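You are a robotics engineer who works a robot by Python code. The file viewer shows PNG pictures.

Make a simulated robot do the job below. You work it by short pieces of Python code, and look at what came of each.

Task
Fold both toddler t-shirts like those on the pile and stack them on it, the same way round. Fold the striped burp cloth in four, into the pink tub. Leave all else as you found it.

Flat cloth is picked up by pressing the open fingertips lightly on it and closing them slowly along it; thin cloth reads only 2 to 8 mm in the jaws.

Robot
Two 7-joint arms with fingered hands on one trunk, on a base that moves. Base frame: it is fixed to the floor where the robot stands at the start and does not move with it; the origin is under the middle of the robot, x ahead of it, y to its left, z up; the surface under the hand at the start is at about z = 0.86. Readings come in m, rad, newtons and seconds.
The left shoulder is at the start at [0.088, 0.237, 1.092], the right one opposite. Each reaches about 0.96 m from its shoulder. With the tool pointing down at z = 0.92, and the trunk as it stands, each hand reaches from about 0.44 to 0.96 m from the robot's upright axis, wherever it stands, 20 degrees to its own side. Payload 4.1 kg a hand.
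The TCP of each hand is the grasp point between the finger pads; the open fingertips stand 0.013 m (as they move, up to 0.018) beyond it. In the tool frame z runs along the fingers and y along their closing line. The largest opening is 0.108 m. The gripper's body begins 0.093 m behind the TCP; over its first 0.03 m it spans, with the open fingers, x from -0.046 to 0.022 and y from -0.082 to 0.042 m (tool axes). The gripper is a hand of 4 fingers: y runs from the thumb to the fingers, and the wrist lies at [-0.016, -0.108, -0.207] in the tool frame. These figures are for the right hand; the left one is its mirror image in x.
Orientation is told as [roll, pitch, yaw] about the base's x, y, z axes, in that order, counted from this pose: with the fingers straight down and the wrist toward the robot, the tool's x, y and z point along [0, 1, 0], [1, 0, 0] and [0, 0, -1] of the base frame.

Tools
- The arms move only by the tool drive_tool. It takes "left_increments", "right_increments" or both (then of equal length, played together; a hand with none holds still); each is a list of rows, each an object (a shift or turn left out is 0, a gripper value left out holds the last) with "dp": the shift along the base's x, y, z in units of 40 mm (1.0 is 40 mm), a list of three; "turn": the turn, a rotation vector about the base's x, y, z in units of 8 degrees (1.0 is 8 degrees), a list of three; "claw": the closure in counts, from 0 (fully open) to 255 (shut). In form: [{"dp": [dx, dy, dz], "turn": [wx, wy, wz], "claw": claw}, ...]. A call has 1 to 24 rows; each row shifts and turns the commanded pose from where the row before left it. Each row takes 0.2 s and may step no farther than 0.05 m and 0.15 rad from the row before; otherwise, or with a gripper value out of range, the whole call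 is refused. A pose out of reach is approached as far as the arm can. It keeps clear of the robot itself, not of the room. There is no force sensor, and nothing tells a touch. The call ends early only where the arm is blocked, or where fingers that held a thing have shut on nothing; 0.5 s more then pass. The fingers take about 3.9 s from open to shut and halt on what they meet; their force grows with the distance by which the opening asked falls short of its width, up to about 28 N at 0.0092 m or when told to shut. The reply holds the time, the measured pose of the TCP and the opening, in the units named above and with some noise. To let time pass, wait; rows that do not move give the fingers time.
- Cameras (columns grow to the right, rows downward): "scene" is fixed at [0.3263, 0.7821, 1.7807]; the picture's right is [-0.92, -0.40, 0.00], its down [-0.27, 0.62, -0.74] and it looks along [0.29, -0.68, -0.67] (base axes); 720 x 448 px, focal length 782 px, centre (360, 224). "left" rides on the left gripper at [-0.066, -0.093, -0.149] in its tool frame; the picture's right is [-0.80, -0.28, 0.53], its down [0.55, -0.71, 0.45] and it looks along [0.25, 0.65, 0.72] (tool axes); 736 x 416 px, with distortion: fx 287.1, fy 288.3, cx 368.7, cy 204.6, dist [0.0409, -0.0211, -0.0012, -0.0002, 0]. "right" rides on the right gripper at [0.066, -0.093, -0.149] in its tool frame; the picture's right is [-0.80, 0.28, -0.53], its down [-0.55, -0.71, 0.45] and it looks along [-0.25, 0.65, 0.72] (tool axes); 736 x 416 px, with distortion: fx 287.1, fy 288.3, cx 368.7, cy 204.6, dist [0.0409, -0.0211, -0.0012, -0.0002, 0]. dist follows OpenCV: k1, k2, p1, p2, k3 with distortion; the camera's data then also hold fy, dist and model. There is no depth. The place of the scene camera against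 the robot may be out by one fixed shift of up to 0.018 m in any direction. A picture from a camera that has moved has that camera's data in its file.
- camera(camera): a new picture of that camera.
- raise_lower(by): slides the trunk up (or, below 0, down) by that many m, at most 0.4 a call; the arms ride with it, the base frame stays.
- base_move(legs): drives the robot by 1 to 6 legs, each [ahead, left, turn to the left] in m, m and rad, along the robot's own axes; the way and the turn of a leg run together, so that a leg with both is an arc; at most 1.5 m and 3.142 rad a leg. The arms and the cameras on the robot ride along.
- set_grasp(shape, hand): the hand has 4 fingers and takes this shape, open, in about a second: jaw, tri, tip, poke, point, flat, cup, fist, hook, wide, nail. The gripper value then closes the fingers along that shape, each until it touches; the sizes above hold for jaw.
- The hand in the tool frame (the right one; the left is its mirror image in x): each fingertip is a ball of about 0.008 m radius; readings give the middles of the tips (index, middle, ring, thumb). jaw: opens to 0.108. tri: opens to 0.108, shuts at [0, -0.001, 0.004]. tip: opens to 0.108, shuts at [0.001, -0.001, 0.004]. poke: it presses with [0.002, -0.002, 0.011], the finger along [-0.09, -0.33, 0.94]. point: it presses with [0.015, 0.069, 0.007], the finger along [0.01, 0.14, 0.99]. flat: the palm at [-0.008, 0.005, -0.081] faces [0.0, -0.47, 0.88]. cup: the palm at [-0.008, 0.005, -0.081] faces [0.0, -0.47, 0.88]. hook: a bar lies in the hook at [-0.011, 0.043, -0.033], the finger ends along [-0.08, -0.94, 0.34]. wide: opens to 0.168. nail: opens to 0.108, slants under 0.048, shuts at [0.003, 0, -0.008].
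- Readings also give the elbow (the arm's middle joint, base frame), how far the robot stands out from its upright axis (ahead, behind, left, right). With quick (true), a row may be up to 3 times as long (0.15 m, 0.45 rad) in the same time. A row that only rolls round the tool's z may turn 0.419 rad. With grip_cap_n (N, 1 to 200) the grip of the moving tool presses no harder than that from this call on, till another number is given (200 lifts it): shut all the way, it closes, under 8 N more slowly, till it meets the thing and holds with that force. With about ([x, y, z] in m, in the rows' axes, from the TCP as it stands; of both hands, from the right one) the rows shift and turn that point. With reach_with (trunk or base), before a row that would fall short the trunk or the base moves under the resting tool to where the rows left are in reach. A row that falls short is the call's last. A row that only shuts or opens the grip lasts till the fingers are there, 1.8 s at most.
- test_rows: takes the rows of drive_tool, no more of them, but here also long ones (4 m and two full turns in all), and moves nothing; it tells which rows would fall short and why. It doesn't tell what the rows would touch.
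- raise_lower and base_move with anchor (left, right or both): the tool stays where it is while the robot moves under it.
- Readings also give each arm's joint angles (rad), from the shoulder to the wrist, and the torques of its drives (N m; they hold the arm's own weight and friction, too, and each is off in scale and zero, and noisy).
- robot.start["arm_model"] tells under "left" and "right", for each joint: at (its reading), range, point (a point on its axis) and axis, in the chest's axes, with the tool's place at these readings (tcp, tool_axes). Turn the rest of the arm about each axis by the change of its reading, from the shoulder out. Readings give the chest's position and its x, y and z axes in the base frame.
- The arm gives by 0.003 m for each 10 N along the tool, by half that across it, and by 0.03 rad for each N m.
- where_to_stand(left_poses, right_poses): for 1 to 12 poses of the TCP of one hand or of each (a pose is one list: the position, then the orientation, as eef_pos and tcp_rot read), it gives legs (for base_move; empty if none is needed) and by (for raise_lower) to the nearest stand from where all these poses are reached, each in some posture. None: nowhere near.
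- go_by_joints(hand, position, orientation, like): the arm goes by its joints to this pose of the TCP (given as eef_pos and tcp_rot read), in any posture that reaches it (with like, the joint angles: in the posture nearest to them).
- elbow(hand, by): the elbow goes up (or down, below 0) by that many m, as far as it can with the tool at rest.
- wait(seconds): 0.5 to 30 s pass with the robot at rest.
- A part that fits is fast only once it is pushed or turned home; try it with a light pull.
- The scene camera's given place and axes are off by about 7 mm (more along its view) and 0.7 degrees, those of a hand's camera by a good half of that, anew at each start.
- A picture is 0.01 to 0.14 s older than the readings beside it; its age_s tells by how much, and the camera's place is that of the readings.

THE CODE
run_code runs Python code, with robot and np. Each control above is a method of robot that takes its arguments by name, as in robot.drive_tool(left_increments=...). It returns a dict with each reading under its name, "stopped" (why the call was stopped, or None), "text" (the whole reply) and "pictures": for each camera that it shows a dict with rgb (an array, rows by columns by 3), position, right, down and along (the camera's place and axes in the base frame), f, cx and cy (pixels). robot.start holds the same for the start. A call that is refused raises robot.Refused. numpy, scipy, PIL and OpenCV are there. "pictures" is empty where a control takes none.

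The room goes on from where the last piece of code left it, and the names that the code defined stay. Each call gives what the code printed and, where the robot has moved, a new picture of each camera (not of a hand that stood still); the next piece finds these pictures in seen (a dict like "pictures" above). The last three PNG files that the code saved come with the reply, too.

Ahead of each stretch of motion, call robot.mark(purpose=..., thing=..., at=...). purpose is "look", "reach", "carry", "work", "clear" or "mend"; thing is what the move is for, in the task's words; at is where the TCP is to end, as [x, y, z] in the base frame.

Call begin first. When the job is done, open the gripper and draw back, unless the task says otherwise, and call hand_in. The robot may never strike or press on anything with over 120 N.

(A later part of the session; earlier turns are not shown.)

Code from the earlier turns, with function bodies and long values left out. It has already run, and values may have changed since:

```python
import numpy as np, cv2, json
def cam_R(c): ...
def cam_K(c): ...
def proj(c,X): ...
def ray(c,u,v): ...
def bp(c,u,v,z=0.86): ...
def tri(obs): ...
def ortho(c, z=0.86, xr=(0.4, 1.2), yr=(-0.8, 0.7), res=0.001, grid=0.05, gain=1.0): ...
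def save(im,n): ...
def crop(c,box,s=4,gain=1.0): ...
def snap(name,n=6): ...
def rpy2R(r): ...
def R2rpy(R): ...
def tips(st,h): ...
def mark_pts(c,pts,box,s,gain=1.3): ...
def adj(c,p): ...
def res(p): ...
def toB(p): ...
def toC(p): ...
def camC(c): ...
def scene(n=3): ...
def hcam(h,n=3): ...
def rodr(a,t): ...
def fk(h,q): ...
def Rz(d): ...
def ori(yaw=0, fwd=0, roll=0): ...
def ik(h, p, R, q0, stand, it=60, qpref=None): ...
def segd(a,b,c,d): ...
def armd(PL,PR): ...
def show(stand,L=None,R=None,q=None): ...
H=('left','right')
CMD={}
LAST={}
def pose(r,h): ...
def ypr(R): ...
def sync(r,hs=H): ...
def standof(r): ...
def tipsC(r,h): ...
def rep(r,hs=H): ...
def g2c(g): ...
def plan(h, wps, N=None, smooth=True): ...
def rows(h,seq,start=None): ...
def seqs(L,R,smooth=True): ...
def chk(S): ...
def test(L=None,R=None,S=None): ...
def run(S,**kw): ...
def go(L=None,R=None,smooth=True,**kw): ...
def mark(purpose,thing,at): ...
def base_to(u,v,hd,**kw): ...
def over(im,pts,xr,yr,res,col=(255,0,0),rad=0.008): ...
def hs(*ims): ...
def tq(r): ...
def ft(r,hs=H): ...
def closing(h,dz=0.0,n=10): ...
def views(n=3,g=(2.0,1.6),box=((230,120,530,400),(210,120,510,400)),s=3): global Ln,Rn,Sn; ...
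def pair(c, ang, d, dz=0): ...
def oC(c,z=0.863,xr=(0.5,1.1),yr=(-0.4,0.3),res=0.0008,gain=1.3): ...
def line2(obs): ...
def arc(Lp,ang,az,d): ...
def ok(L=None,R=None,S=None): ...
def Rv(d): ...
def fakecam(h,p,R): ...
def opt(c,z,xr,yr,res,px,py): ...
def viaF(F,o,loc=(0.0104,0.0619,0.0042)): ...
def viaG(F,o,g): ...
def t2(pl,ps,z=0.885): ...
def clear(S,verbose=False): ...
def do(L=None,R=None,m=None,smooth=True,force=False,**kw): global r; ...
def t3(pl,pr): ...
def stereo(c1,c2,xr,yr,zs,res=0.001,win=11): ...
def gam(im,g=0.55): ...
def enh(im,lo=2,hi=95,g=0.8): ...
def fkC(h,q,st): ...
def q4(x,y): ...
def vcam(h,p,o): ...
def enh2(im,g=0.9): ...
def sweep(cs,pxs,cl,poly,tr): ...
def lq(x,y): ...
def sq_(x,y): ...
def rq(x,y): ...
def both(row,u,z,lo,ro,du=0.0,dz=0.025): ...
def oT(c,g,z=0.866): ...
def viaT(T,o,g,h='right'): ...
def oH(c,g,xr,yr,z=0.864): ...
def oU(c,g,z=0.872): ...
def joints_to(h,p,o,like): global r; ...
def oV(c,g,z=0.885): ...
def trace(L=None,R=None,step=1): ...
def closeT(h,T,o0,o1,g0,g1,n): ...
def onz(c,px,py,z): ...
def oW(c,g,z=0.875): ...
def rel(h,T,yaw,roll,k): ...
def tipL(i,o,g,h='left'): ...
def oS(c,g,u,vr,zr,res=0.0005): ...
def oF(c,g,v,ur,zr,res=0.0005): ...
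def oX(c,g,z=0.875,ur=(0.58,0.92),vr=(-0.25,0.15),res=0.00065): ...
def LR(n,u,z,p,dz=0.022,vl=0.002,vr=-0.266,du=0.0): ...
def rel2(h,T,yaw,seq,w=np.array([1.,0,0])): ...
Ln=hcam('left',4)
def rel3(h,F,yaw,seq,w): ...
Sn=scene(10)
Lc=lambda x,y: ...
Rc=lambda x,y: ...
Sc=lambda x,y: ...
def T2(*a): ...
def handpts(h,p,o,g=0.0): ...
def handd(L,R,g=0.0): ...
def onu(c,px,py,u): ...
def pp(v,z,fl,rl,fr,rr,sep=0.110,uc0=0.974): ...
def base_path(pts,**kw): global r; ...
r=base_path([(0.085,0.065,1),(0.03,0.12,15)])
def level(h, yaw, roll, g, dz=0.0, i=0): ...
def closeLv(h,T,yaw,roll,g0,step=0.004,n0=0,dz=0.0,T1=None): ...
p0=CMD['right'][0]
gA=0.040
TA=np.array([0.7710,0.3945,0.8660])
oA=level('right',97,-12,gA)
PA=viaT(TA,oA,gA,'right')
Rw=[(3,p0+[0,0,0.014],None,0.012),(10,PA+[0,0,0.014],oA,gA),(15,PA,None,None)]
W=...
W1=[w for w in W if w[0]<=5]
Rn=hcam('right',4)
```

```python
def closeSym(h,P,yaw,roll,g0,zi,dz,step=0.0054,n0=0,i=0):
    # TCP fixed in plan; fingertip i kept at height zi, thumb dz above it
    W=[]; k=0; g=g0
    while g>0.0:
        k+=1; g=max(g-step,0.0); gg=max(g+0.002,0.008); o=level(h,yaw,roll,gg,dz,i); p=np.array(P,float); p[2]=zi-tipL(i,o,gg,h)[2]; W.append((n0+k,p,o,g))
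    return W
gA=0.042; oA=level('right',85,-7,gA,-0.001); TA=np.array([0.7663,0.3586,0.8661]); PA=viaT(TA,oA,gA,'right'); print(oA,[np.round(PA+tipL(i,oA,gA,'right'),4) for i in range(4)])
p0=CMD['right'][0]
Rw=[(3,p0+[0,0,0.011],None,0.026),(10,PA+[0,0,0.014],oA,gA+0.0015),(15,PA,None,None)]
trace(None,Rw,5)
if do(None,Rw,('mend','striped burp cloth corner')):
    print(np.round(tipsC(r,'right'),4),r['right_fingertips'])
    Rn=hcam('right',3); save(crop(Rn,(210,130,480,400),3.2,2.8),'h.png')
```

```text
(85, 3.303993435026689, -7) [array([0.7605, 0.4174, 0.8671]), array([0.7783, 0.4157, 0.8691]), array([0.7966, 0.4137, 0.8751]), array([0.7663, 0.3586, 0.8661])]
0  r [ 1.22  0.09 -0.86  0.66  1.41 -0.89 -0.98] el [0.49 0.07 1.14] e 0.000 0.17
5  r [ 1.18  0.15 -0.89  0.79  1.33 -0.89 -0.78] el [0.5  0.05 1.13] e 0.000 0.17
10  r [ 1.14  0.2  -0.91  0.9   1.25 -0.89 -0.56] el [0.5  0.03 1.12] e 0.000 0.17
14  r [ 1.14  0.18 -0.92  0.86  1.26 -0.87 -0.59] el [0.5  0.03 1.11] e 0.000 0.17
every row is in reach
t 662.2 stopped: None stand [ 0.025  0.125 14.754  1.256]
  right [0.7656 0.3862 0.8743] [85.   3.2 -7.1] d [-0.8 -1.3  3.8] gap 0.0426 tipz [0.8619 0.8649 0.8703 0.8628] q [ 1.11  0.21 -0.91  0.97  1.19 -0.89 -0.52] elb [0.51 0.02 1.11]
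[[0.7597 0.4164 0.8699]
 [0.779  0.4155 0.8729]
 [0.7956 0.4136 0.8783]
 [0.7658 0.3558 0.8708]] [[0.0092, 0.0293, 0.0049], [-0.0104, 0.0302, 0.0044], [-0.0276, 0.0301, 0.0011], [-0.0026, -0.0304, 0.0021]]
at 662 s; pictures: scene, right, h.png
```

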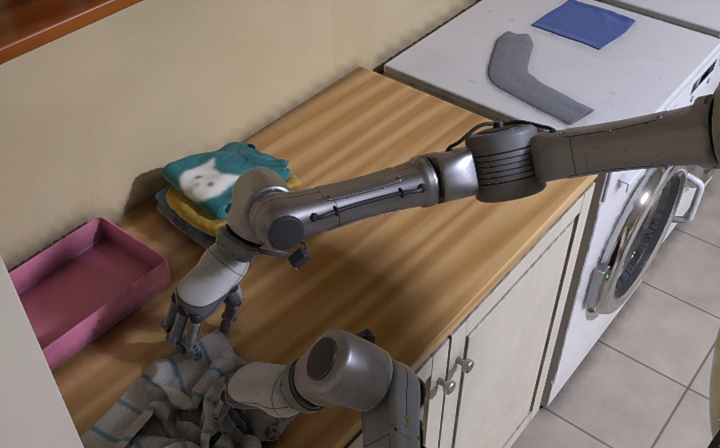

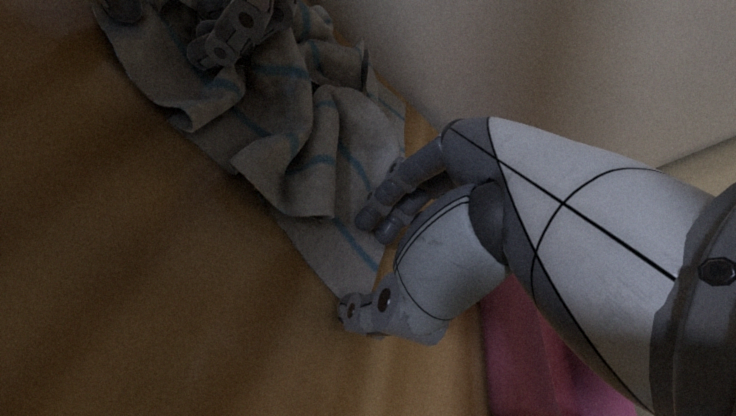

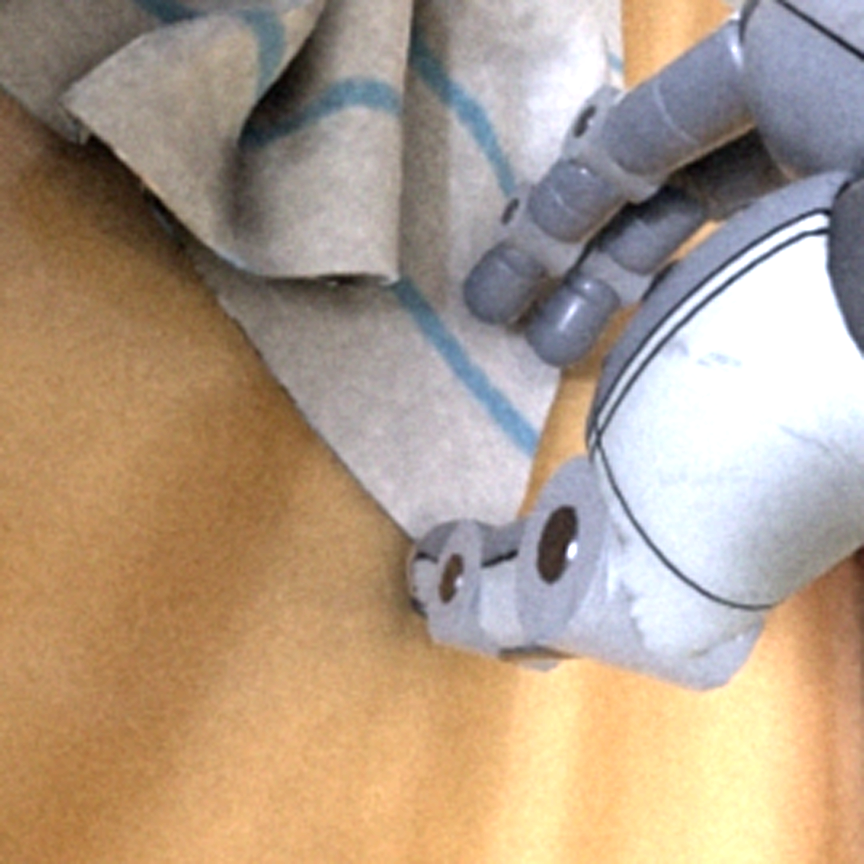

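```python
rs=[robot.camera(camera='right') for _ in range(24)]
print([k for k in rs[0].keys()])
if 'right_fingertips' in rs[0]:
    for h in H:
        F=np.array([x[h+'_fingertips'] for x in rs]); print(h,np.round(F.mean(0)*1000,2).tolist(),np.round(F.std(0)*1000,2).mean())
        T=np.array([tipsC(x,h) for x in rs]); print(np.round(T.mean(0),4).tolist(),np.round(T.std(0)[:,2],4))
        print(np.round(np.mean([x[h+'_joint torques'] for x in rs],0),2),np.round(np.std([x[h+'_joint torques'] for x in rs],0),2))
```

```text
['stopped', 'text', 'taken', 'pictures']
at 662 s; pictures: none, as the robot has not moved
```

```python
rs=[robot.wait(seconds=0.5) for _ in range(8)]
for h in H:
    F=np.array([x[h+'_fingertips'] for x in rs]); print(h,np.round(F.mean(0)*1000,2).tolist(),np.round(F.std(0)*1000,2).mean())
    T=np.array([tipsC(x,h) for x in rs]); print(np.round(T.mean(0),4).tolist(),np.round(T.std(0)[:,2],4))
    print(np.round(np.mean([x[h+'_joint torques'] for x in rs],0),2),np.round(np.std([x[h+'_joint torques'] for x in rs],0),2))
```

```text
left [[-7.7, 18.3, 3.9], [9.7, 19.9, 4.3], [28.0, 15.5, -0.3], [0.9, -19.8, 2.6]] 0.0
[[0.6243, 0.4481, 0.8737], [0.6207, 0.4652, 0.8744], [0.6106, 0.4809, 0.8794], [0.5855, 0.4451, 0.8705]] [0. 0. 0. 0.]
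[15.99  7.3   7.15  4.81 -1.17  0.26  0.11] [0.19 0.35 0.29 0.41 0.05 0.06 0.05]
right [[9.2, 29.3, 4.9], [-10.4, 30.2, 4.4], [-27.6, 30.1, 1.1], [-2.35, -30.3, 2.3]] 0.08666666666666667
[[0.7598, 0.4164, 0.8697], [0.7792, 0.4154, 0.8727], [0.7958, 0.4136, 0.8781], [0.7656, 0.3559, 0.8707]] [0.0003 0.0003 0.0003 0.0005]
[19.07  2.01  6.36  4.72 -0.15 -0.06  0.13] [0.43 0.38 0.65 0.43 0.06 0.08 0.04]
at 666 s; pictures: scene
```

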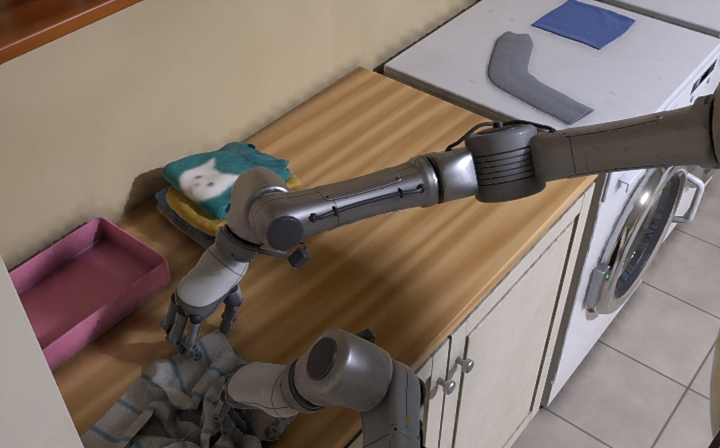

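```python
def poseLv(h,P,yaw,roll,g,zi,dz,i=0):
    o=level(h,yaw,roll,g,dz,i); p=np.array(P,float); p[2]=zi-tipL(i,o,g,h)[2]; return p,o
p,o=poseLv('right',PA,85,-7,0.042,0.8689,-0.0005); W=[(2,p,o,0.042)]
for k,(g,d) in enumerate([(0.0366,0.0006),(0.031,0.0007),(0.0256,0.0009),(0.020,0.001)]):
    p,o=poseLv('right',PA,85,-7,g,0.8689,-d); W.append((3+k,p,o,g))
print([(np.round(w[1][2],4),round(w[2][1],2)) for w in W])
do(None,W,('work','striped burp cloth corner'),smooth=False)
print(np.round(tipsC(r,'right'),4),r['right_fingertips'])
Rn=hcam('right',3); save(crop(Rn,(210,130,480,400),3.2,2.8),'h.png')
```

```text
[(np.float64(0.8725), 2.81), (np.float64(0.8725), 3.15), (np.float64(0.8725), 3.59), (np.float64(0.8724), 4.26), (np.float64(0.8724), 5.0)]
t 668.0 stopped: None stand [ 0.025  0.125 14.754  1.256]
  right [0.7664 0.3864 0.8716] [84.9  5.1 -6.7] d [-0.  -1.1 -0.8] gap 0.0156 tipz [0.8604 0.8639 0.867  0.865 ] q [ 1.09  0.22 -0.89  0.98  1.2  -0.87 -0.53] elb [0.51 0.01 1.1 ]
[[0.7595 0.3989 0.8684]
 [0.7768 0.3971 0.8719]
 [0.7944 0.3965 0.875 ]
 [0.7629 0.3848 0.873 ]] [[0.0084, 0.0115, 0.0033], [-0.0093, 0.0115, 0.0018], [-0.0271, 0.0128, 0.0009], [0.0031, -0.0018, -0.0019]]
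at 668 s; pictures: scene, right, h.png
```

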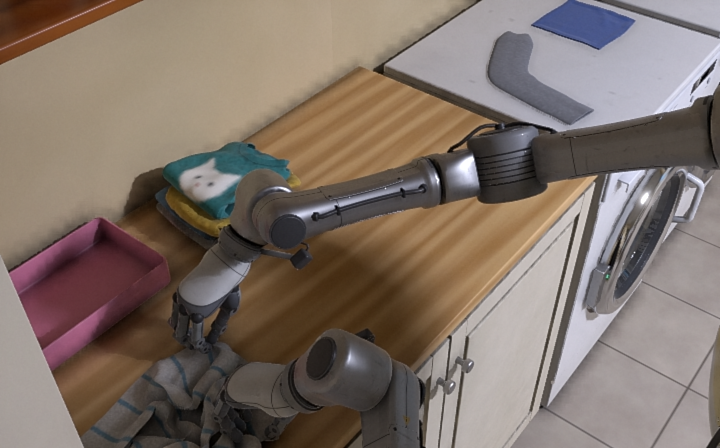

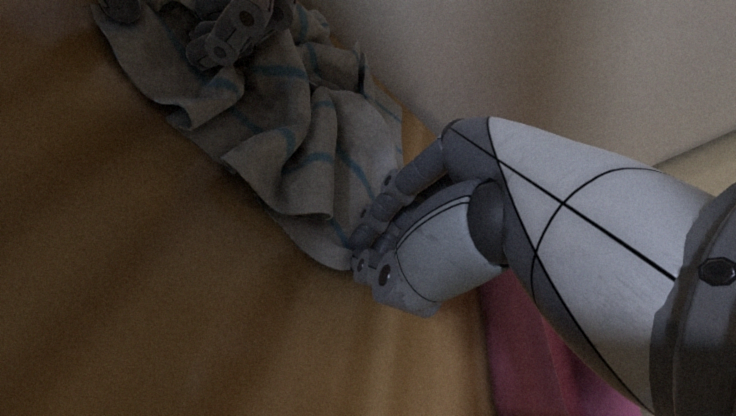

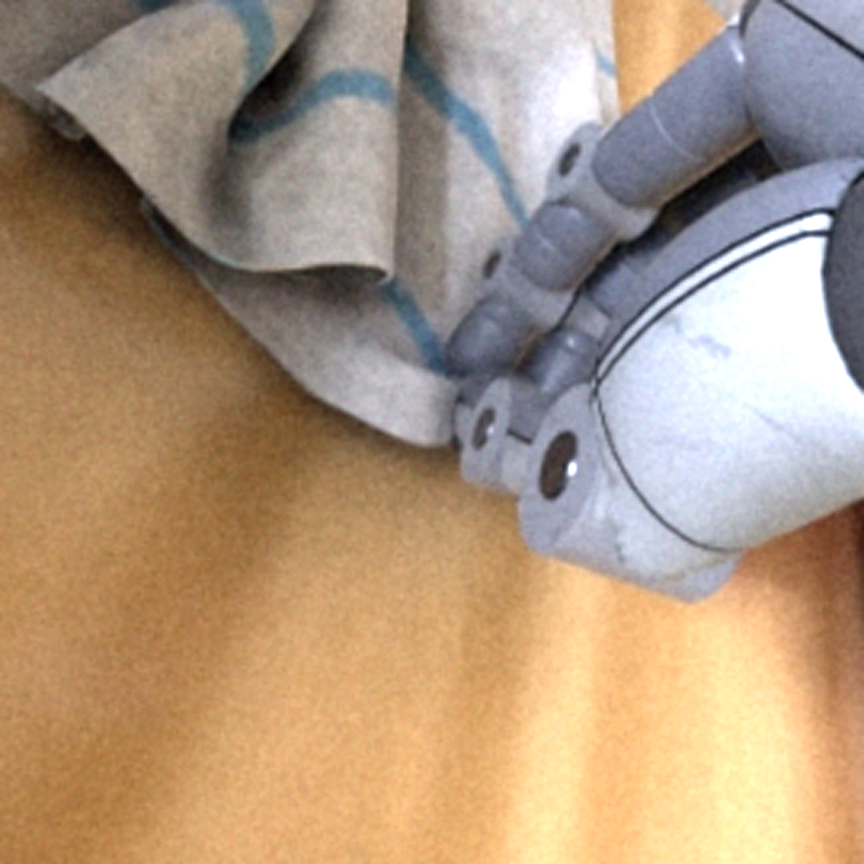

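```python
views(8)
save(hs(crop(Rn,(300,200,410,310),7,3.2),crop(Ln,(385,45,495,155),7,2.4)),'h.png')
save(crop(Sn,(165,310,255,380),9,2.0),'s.png')
r=robot.wait(seconds=0.5); print(r['right_fingertips'],r['right_finger_gap'],np.round(tipsC(r,'right'),4))
```

```text
[[0.0076, 0.0096, 0.004], [-0.0096, 0.0133, 0.0041], [-0.0272, 0.0065, 0.0012], [0.0012, -0.0065, 0.0021]] 0.0095 [[0.7599 0.3974 0.8688]
 [0.7772 0.3994 0.871 ]
 [0.7936 0.3907 0.8754]
 [0.7645 0.3807 0.87  ]]
at 669 s; pictures: scene, right, h.png, s.png
```

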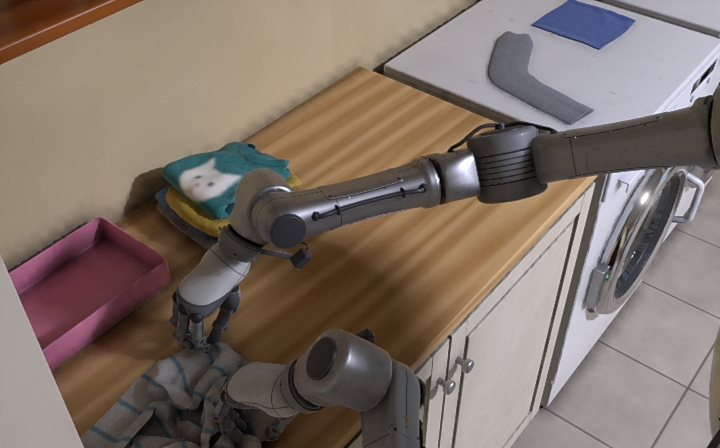

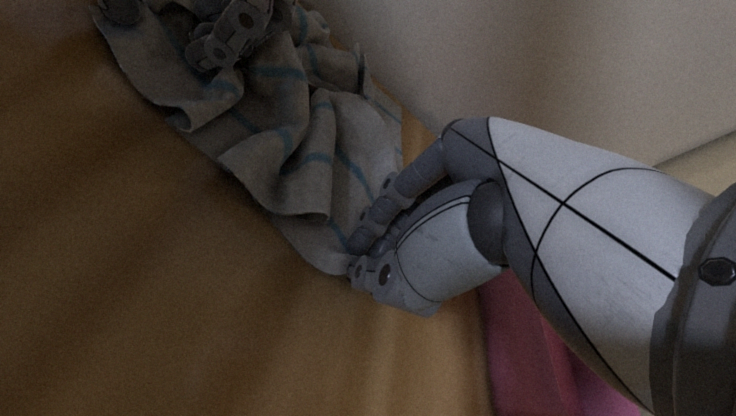

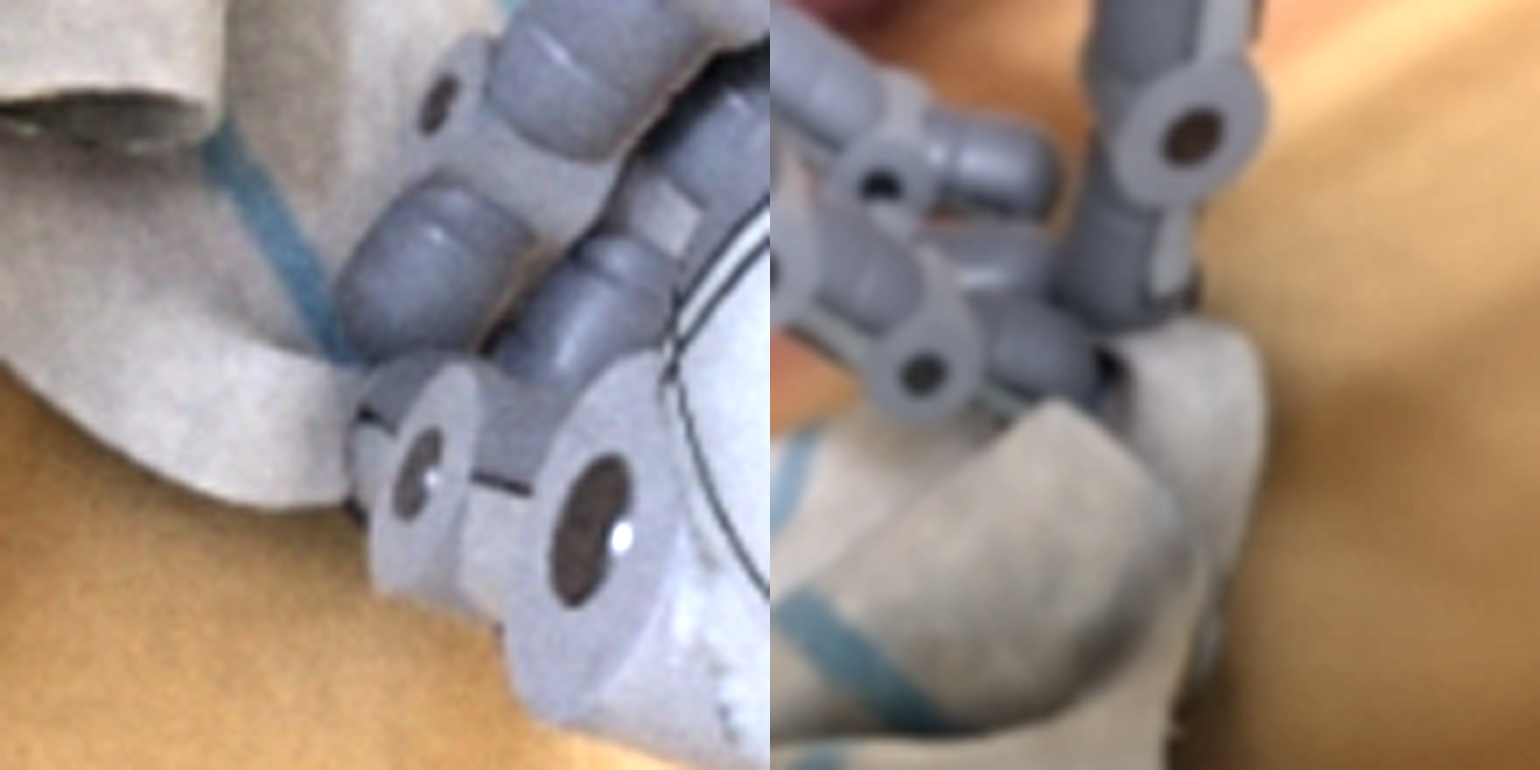

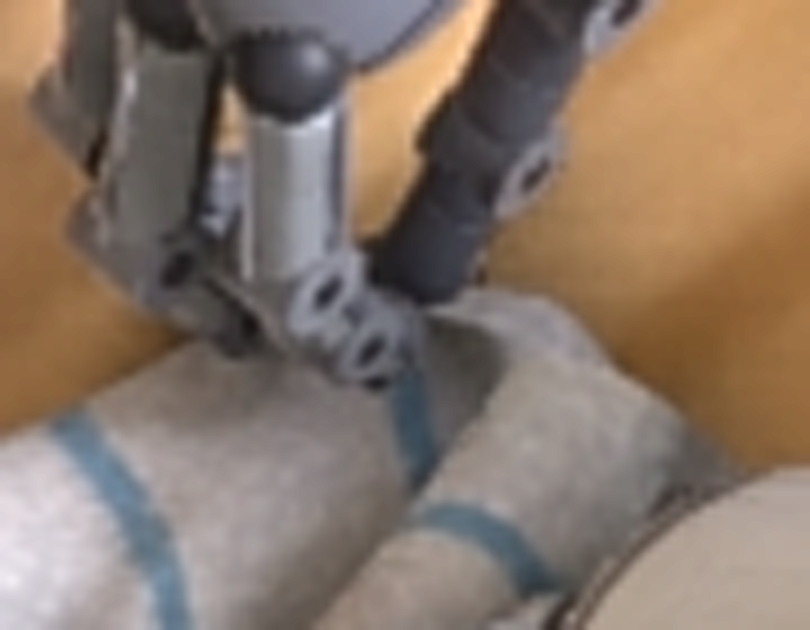

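```python
p0=CMD['right'][0]
do(None,[(1,None,None,0.0),(4,None,None,0.0),(9,p0+[0,0,0.022],None,None)],('work','striped burp cloth corner'),smooth=False)
views(6)
save(hs(crop(Rn,(280,190,430,340),5,3.2),crop(Ln,(365,25,515,175),5,2.4)),'h.png')
save(crop(Sn,(165,300,265,380),8,2.0),'s.png')
```

```text
t 671.8 stopped: stopped in row 9 (right hand): the held thing left the tool; the commanded pose is now the measured one stand [ 0.025  0.125 14.754  1.256]
  left [0.6047 0.4501 0.8758] [17.   7.4  3. ] d [-0.6  0.9  2. ] gap 0.0262 tipz [0.8659 0.8666 0.8715 0.8622] q [ 0.57  0.65 -0.91  1.95  0.12 -1.42  1.16] elb [0.21 0.61 1.01]
  right [0.7664 0.3861 0.8925] [85.   5.  -6.7] d [ 0.1 -1.4 -1.9] gap 0.0037 tipz [0.8786 0.8828 0.8866 0.8829] q [ 1.1   0.24 -0.89  1.03  1.19 -0.91 -0.49] elb [0.51 0.01 1.11]
time: 671.8
left_eef_pos: [0.7049, 0.2672, 0.8758]
left_tcp_rot: [0.052, -0.129, 0.019]
left_finger_gap: 0.0262
left_shape: jaw
left_fingertips: [[-0.0077, 0.0183, 0.0039], [0.0097, 0.0199, 0.0043], [0.028, 0.0155, -0.0003], [0.0008, -0.0196, 0.0032]]
left_joint angles: [0.572, 0.653, -0.913, 1.946, 0.12, -1.421, 1.159]
left_joint torques: [15.74, 8.01, 7.39, 5.53, -1.43, 0.34, 0.25]
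left_elbow: [0.366, 0.535, 1.006]
right_eef_pos: [0.8429, 0.1614, 0.8925]
right_tcp_rot: [-0.117, -0.087, 1.206]
right_finger_gap: 0.0037
right_shape: jaw
right_fingertips: [[0.0092, 0.0069, 0.0055], [-0.0091, 0.0
at 672 s; pictures: scene, right, h.png, s.png
```

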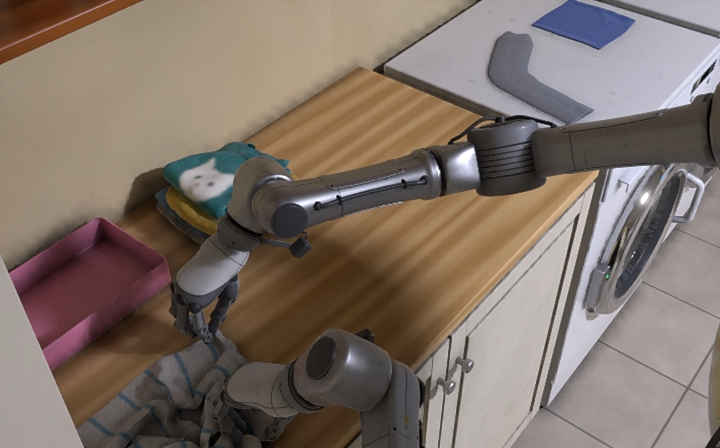

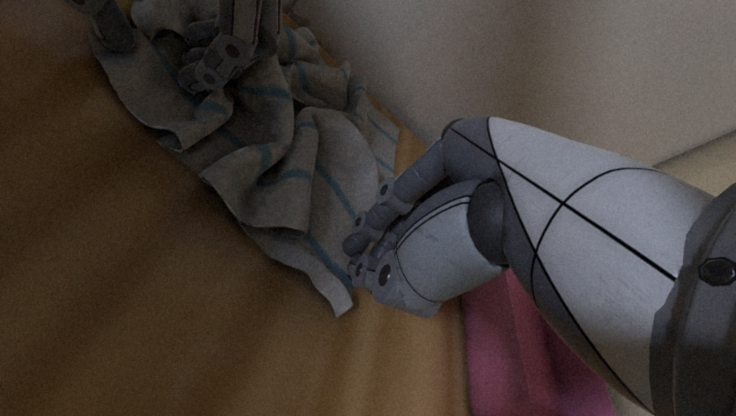

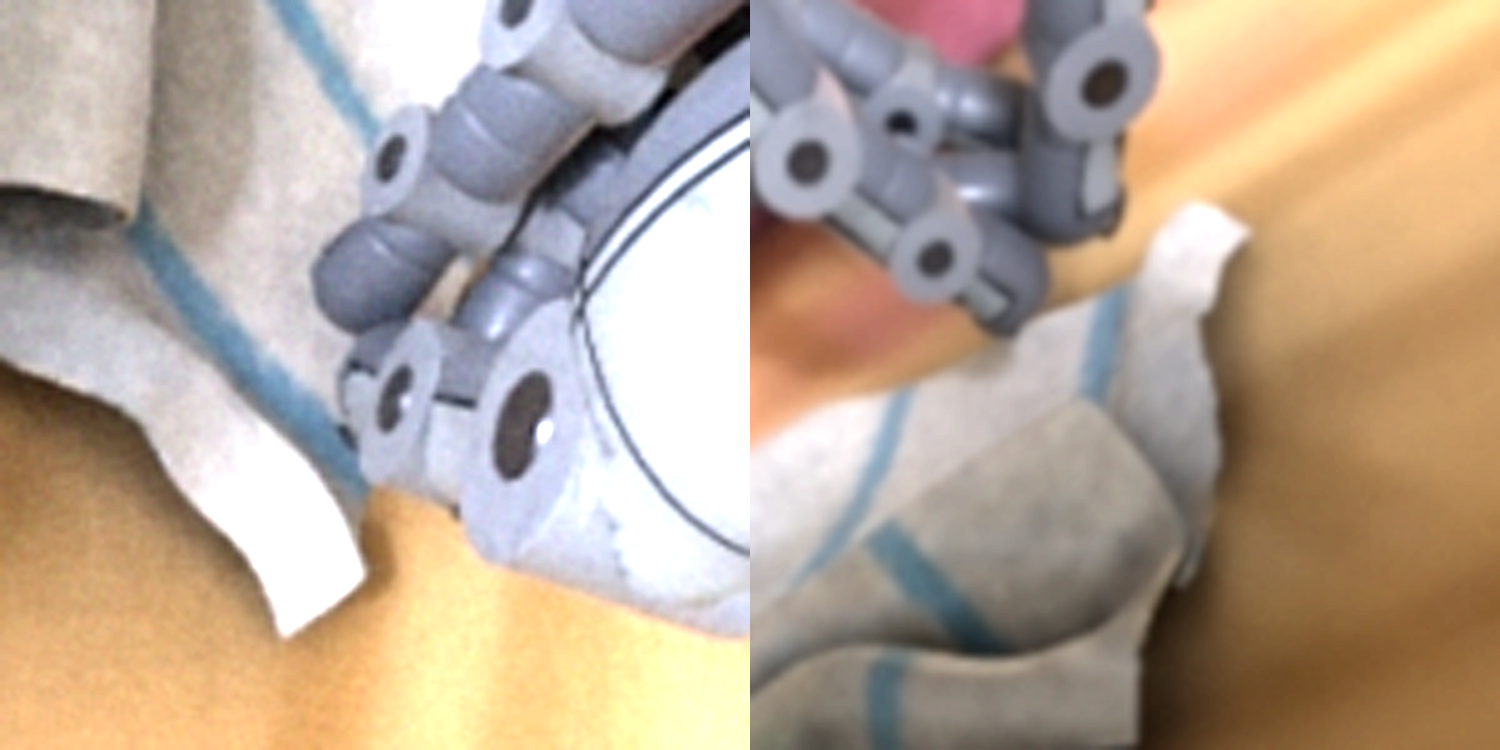

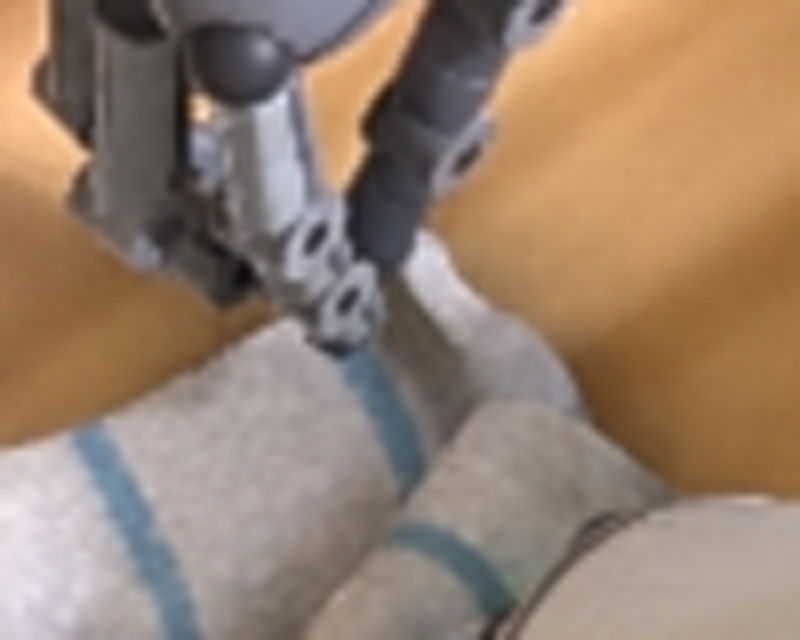

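```python
for n,o in dict(corner=[(Rn,336.6,317.6),(Ln,465,71.4)],top=[(Rn,353,305),(Ln,453,65.6)],stripe=[(Rn,353,289),(Ln,438,83)],mid=[(Rn,308,275),(Ln,458,125)]).items():
    X,e=tri(o); print(n,np.round(X,4),e)
print(np.round(tipsC(LAST['r'],'right'),4))
save(hs(oX(Rn,2.6,0.862,(0.68,0.82),(0.34,0.48),0.00022),oX(Ln,2.0,0.862,(0.68,0.82),(0.34,0.48),0.00022),oX(Sn,1.8,0.862,(0.68,0.82),(0.34,0.48),0.00022)),'o.png')
```

```text
corner [0.7786 0.3631 0.8557] [array([ 0.4, -0.5]), array([0.5, 0. ])]
top [0.7826 0.3706 0.8654] [array([-0.5,  0.6]), array([-0.6, -0. ])]
stripe [0.7873 0.3885 0.8551] [array([ 0.7, -0.7]), array([0.7, 0.1])]
mid [0.759  0.3918 0.8248] [array([-4.5,  4.3]), array([-4.9, -0.7])]
[[0.7586 0.3943 0.8866]
 [0.7763 0.3909 0.8908]
 [0.7939 0.3873 0.8946]
 [0.7644 0.3803 0.8909]]
at 672 s; pictures: o.png
```

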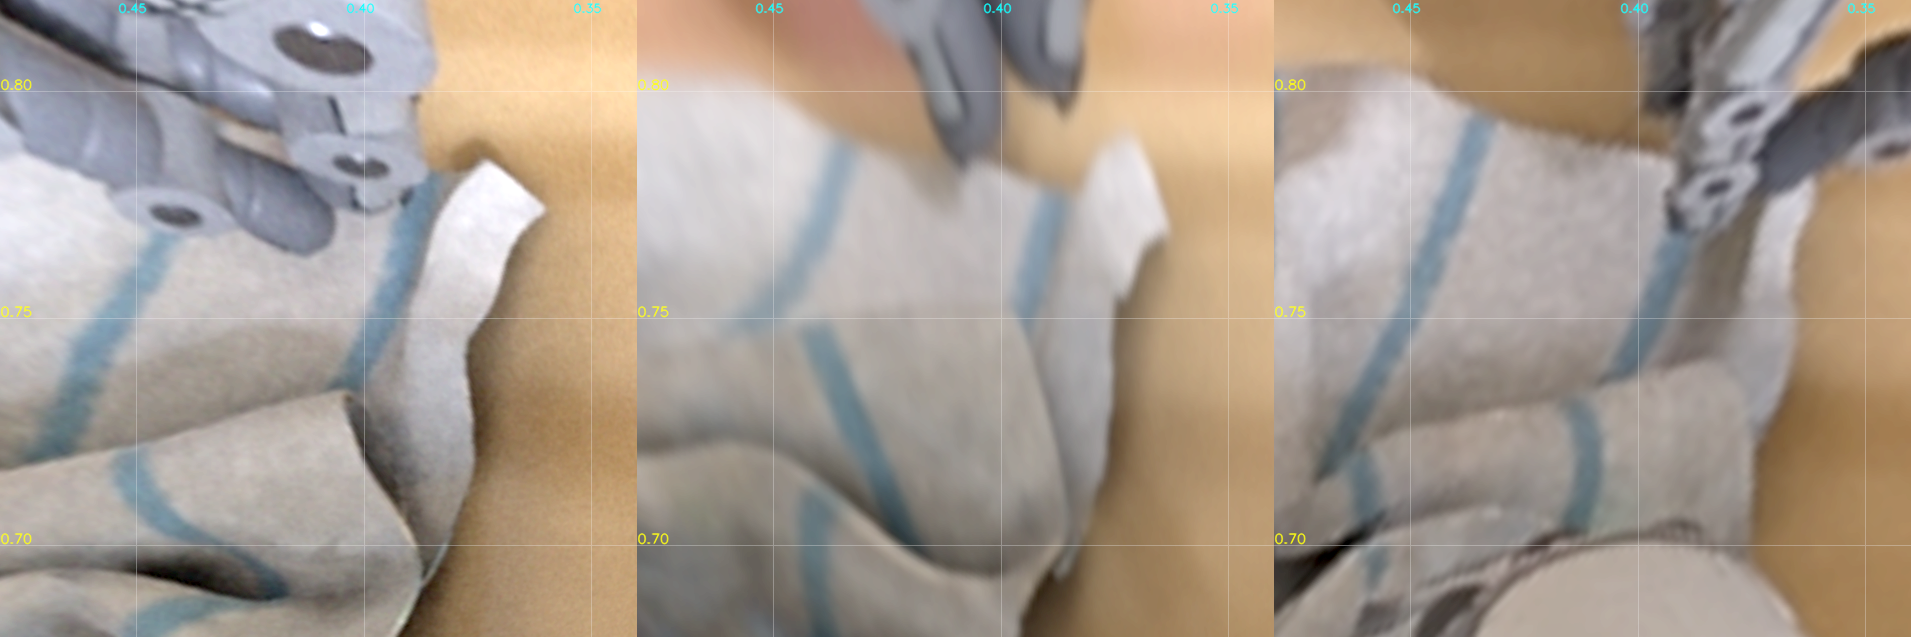

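```python
gA=0.048; oA=level('right',83,-7,gA,0.0002); TA=np.array([0.7625,0.3535,0.8682]); PA=viaT(TA,oA,gA,'right'); print(oA,[np.round(PA+tipL(i,oA,gA,'right'),4) for i in range(4)])
Rw=[(10,PA+[0,0,0.02],oA,gA+0.001),(15,PA,None,None)]
if do(None,Rw,('mend','striped burp cloth corner')):
    print(np.round(tipsC(r,'right'),4),r['right_fingertips'])
    Rn=hcam('right',3); a=crop(Rn,(250,150,450,380),4,2.8)
    W=closeSym('right',PA,83,-7,gA,0.8680,0.0)
    W+=[(W[-1][0]+3,None,None,0.0)]
    print([(w[0],round(w[2][1],1),round(w[3],3)) for w in W[:-1]])
    do(None,W,('work','striped burp cloth corner'),smooth=False)
    print(np.round(tipsC(r,'right'),4),r['right_fingertips'])
    views(3); save(hs(a,crop(Rn,(250,150,450,380),4,2.8)),'h.png'); save(crop(Ln,(365,25,515,175),5,2.4),'o.png')
```

```text
(83, 1.9693894873607147, -7) [array([0.759 , 0.4185, 0.868 ]), array([0.7768, 0.4162, 0.87  ]), array([0.795 , 0.4138, 0.876 ]), array([0.7625, 0.3535, 0.8682])]
t 675.1 stopped: None stand [ 0.025  0.125 14.754  1.256]
  right [0.7636 0.3854 0.8737] [83.1  2.  -7.1] d [ 0.1 -0.2  1.7] gap 0.0479 tipz [0.8618 0.8643 0.8692 0.8614] q [ 1.1   0.22 -0.92  1.    1.13 -0.91 -0.44] elb [0.51 0.02 1.1 ]
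[[0.7585 0.418  0.8698]
 [0.7764 0.4156 0.8723]
 [0.7953 0.4147 0.8772]
 [0.7628 0.3519 0.8694]] [[0.0096, 0.0316, 0.0039], [-0.0087, 0.0315, 0.0036], [-0.028, 0.033, 0.0011], [-0.0028, -0.0334, 0.0035]]
[(1, 2.2, 0.043), (2, 2.4, 0.037), (3, 2.6, 0.032), (4, 2.9, 0.026), (5, 3.2, 0.021), (6, 3.6, 0.016), (7, 4.2, 0.01), (8, 4.9, 0.005), (9, 4.9, 0.0)]
t 678.9 stopped: None stand [ 0.025  0.125 14.754  1.256]
  right [0.764  0.3843 0.8727] [83.2  4.7 -6.9] d [ 0.5 -1.2  0.7] gap 0.0048 tipz [0.8615 0.864  0.8683 0.866 ] q [ 1.07  0.23 -0.9   1.02  1.14 -0.88 -0.45] elb [0.51 0.01 1.1 ]
[[0.764  0.3976 0.8695]
 [0.7762 0.3886 0.872 ]
 [0.7911 0.386  0.8763]
 [0.7609 0.3874 0.874 ]] [[0.0021, 0.0129, 0.004], [-0.0114, 0.0056, 0.0025], [-0.0269, 0.0051, 0.0], [0.0033, 0.0028, -0.0015]]
at 679 s; pictures: scene, right, h.png, o.png
```

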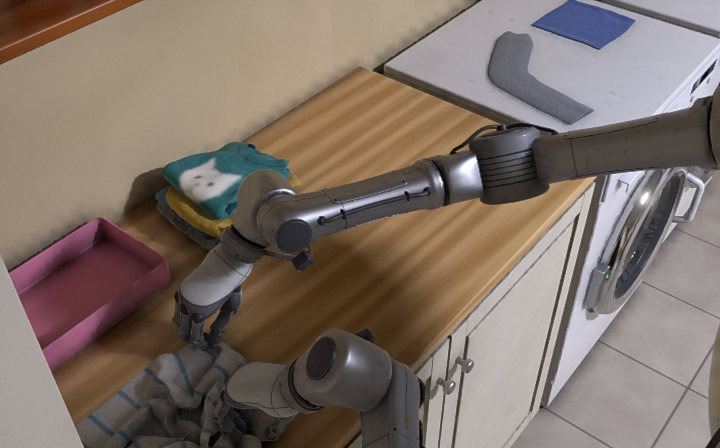

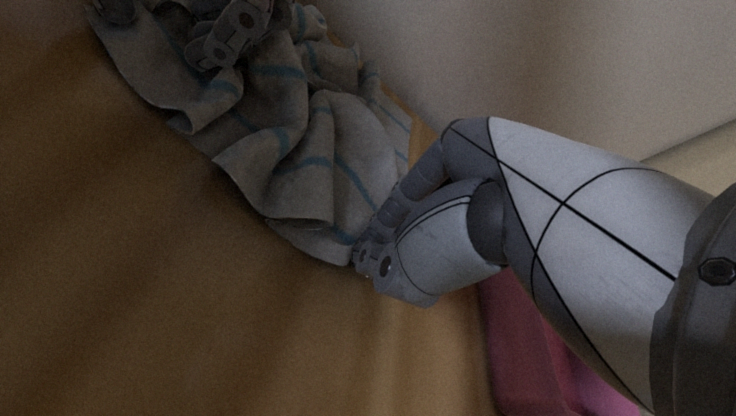

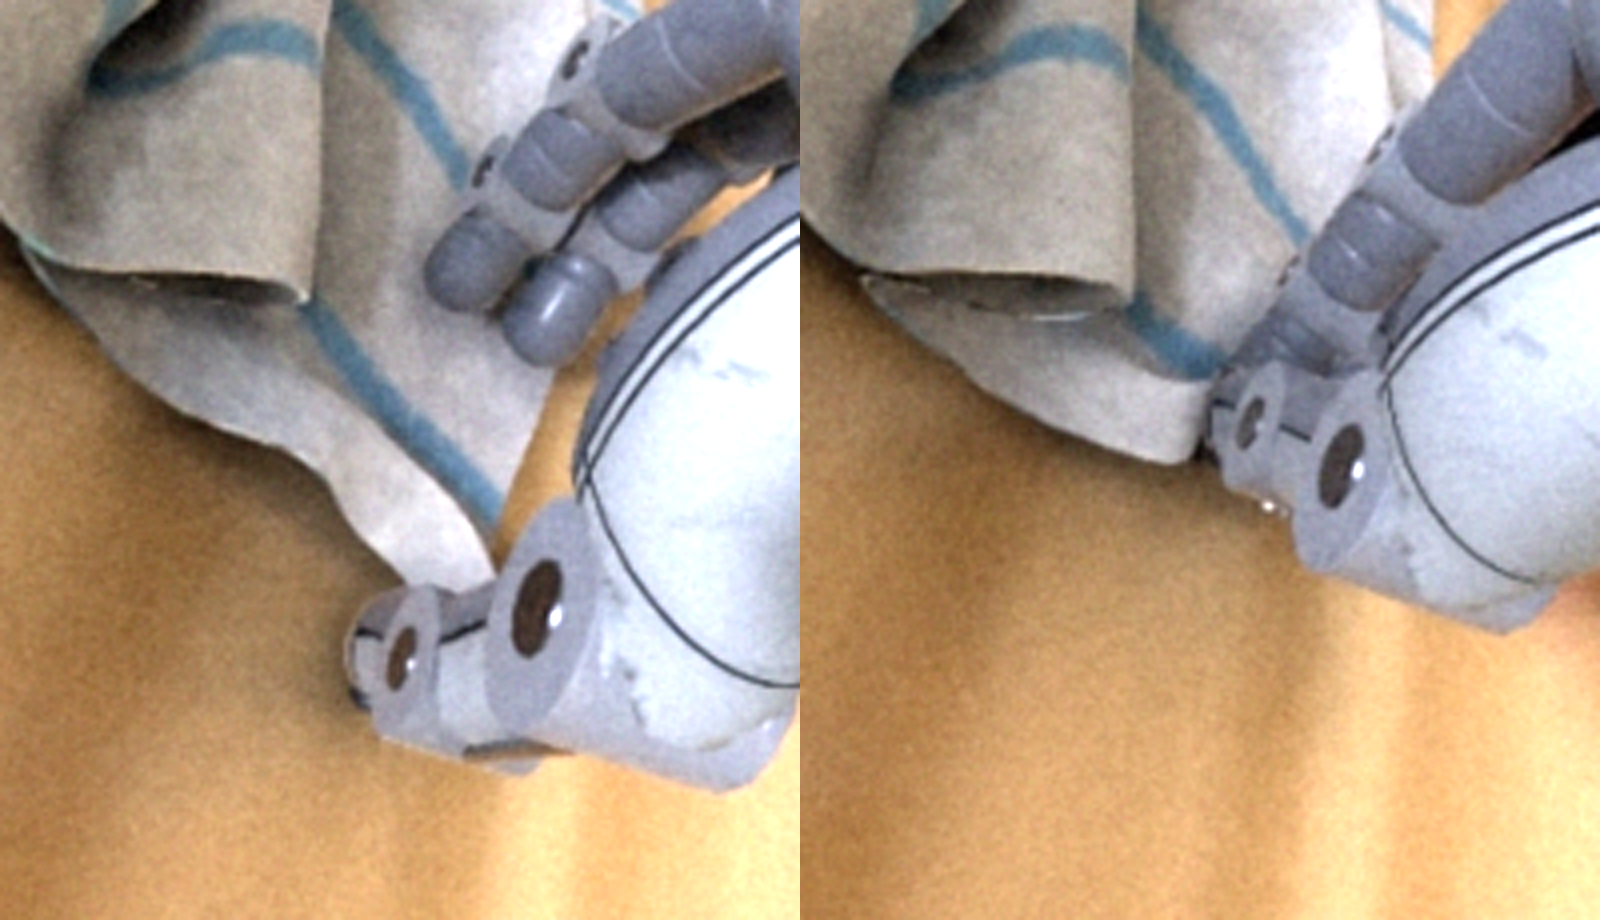

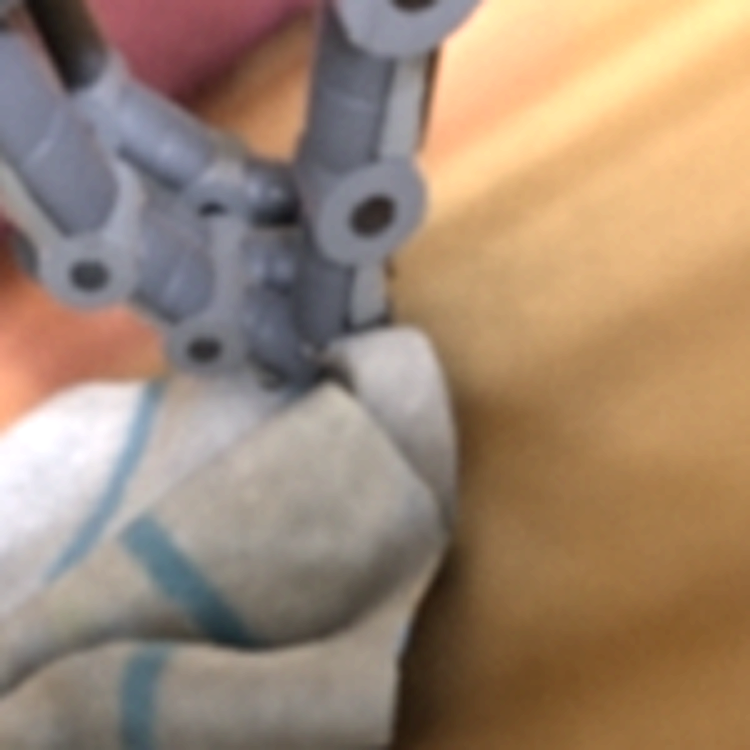

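```python
p0=CMD['right'][0]
do(None,[(6,p0+[0,0,0.022],None,None)],('work','striped burp cloth corner'))
print(np.round(tipsC(r,'right'),4),r['right_fingertips'])
views(6)
save(hs(crop(Rn,(280,190,430,340),5,3.2),crop(Ln,(365,25,515,175),5,2.4)),'h.png')
save(crop(Sn,(165,300,265,380),8,2.0),'s.png')
```

```text
t 680.6 stopped: None stand [ 0.025  0.125 14.754  1.256]
  right [0.7638 0.3836 0.8939] [83.1  4.6 -6.9] d [ 0.3 -1.9 -0.1] gap 0.0043 tipz [0.8826 0.8862 0.8892 0.8872] q [ 1.09  0.25 -0.89  1.08  1.13 -0.91 -0.42] elb [ 0.51 -0.    1.1 ]
[[0.7649 0.3971 0.8906]
 [0.7755 0.3867 0.8942]
 [0.7907 0.3851 0.8972]
 [0.7607 0.3867 0.8952]] [[0.0011, 0.0132, 0.0043], [-0.0111, 0.0045, 0.0014], [-0.0267, 0.0049, 0.0003], [0.0033, 0.0028, -0.0015]]
at 681 s; pictures: scene, right, h.png, s.png
```

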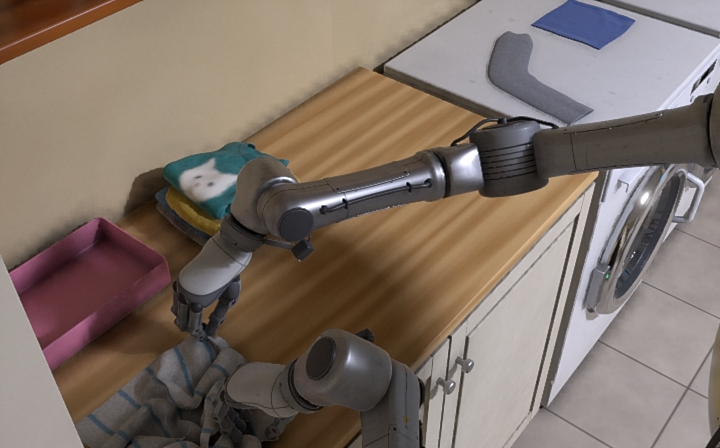

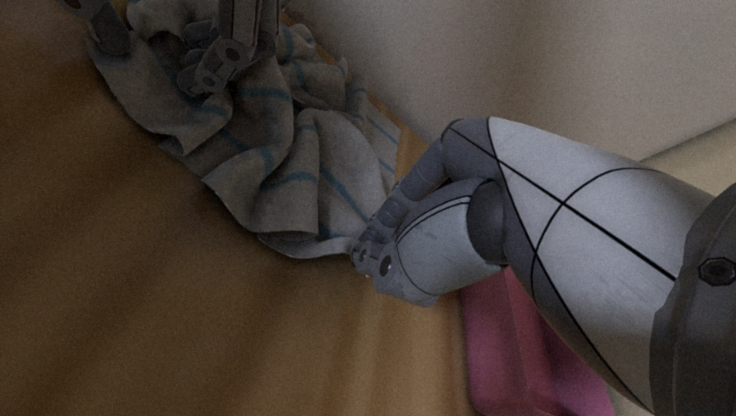

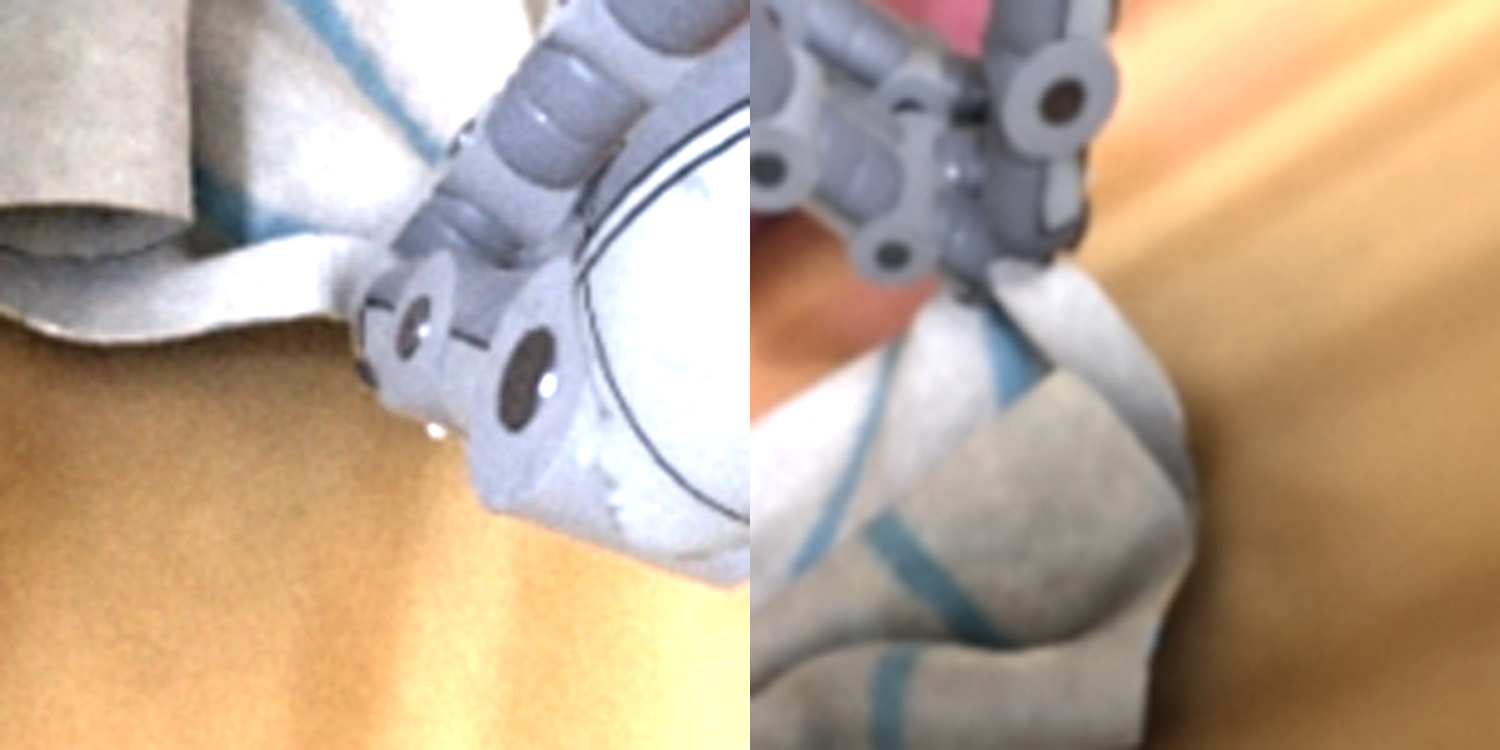

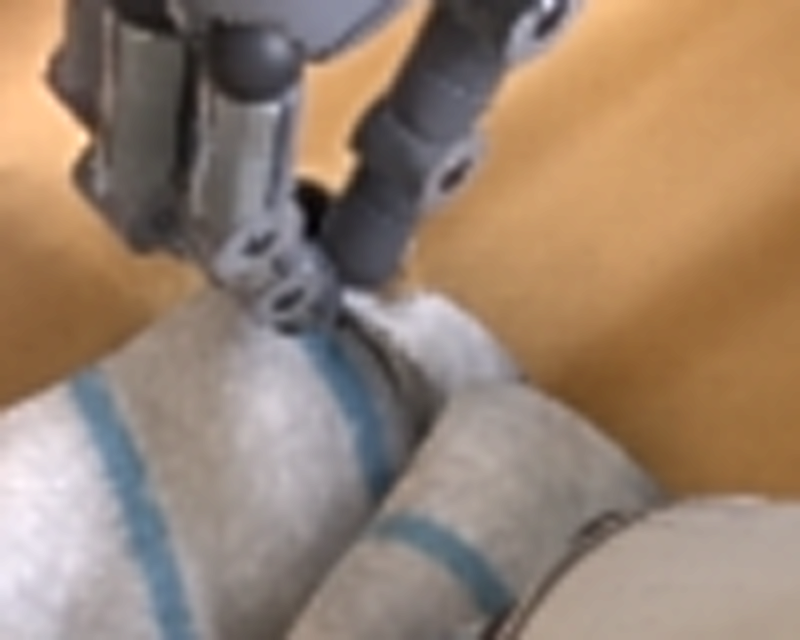

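```python
Rw=[(12,(0.808,0.330,0.90),(75,4.6,-7),None)]
do(None,Rw,('work','striped burp cloth edge'))
views(4)
save(hs(crop(Ln,(290,20,590,400),2.4,2.2),crop(Rn,(60,0,480,380),2.4,2.8)),'h.png')
```

```text
t 683.5 stopped: None stand [ 0.025  0.125 14.754  1.256]
  right [0.8081 0.3283 0.9006] [75.   4.7 -6.8] d [ 0.1 -1.7  0.6] gap 0.0044 tipz [0.8893 0.8929 0.8959 0.8939] q [ 1.06  0.33 -0.85  1.09  1.09 -0.91 -0.34] elb [ 0.52 -0.03  1.1 ]
at 684 s; pictures: scene, right, h.png
```

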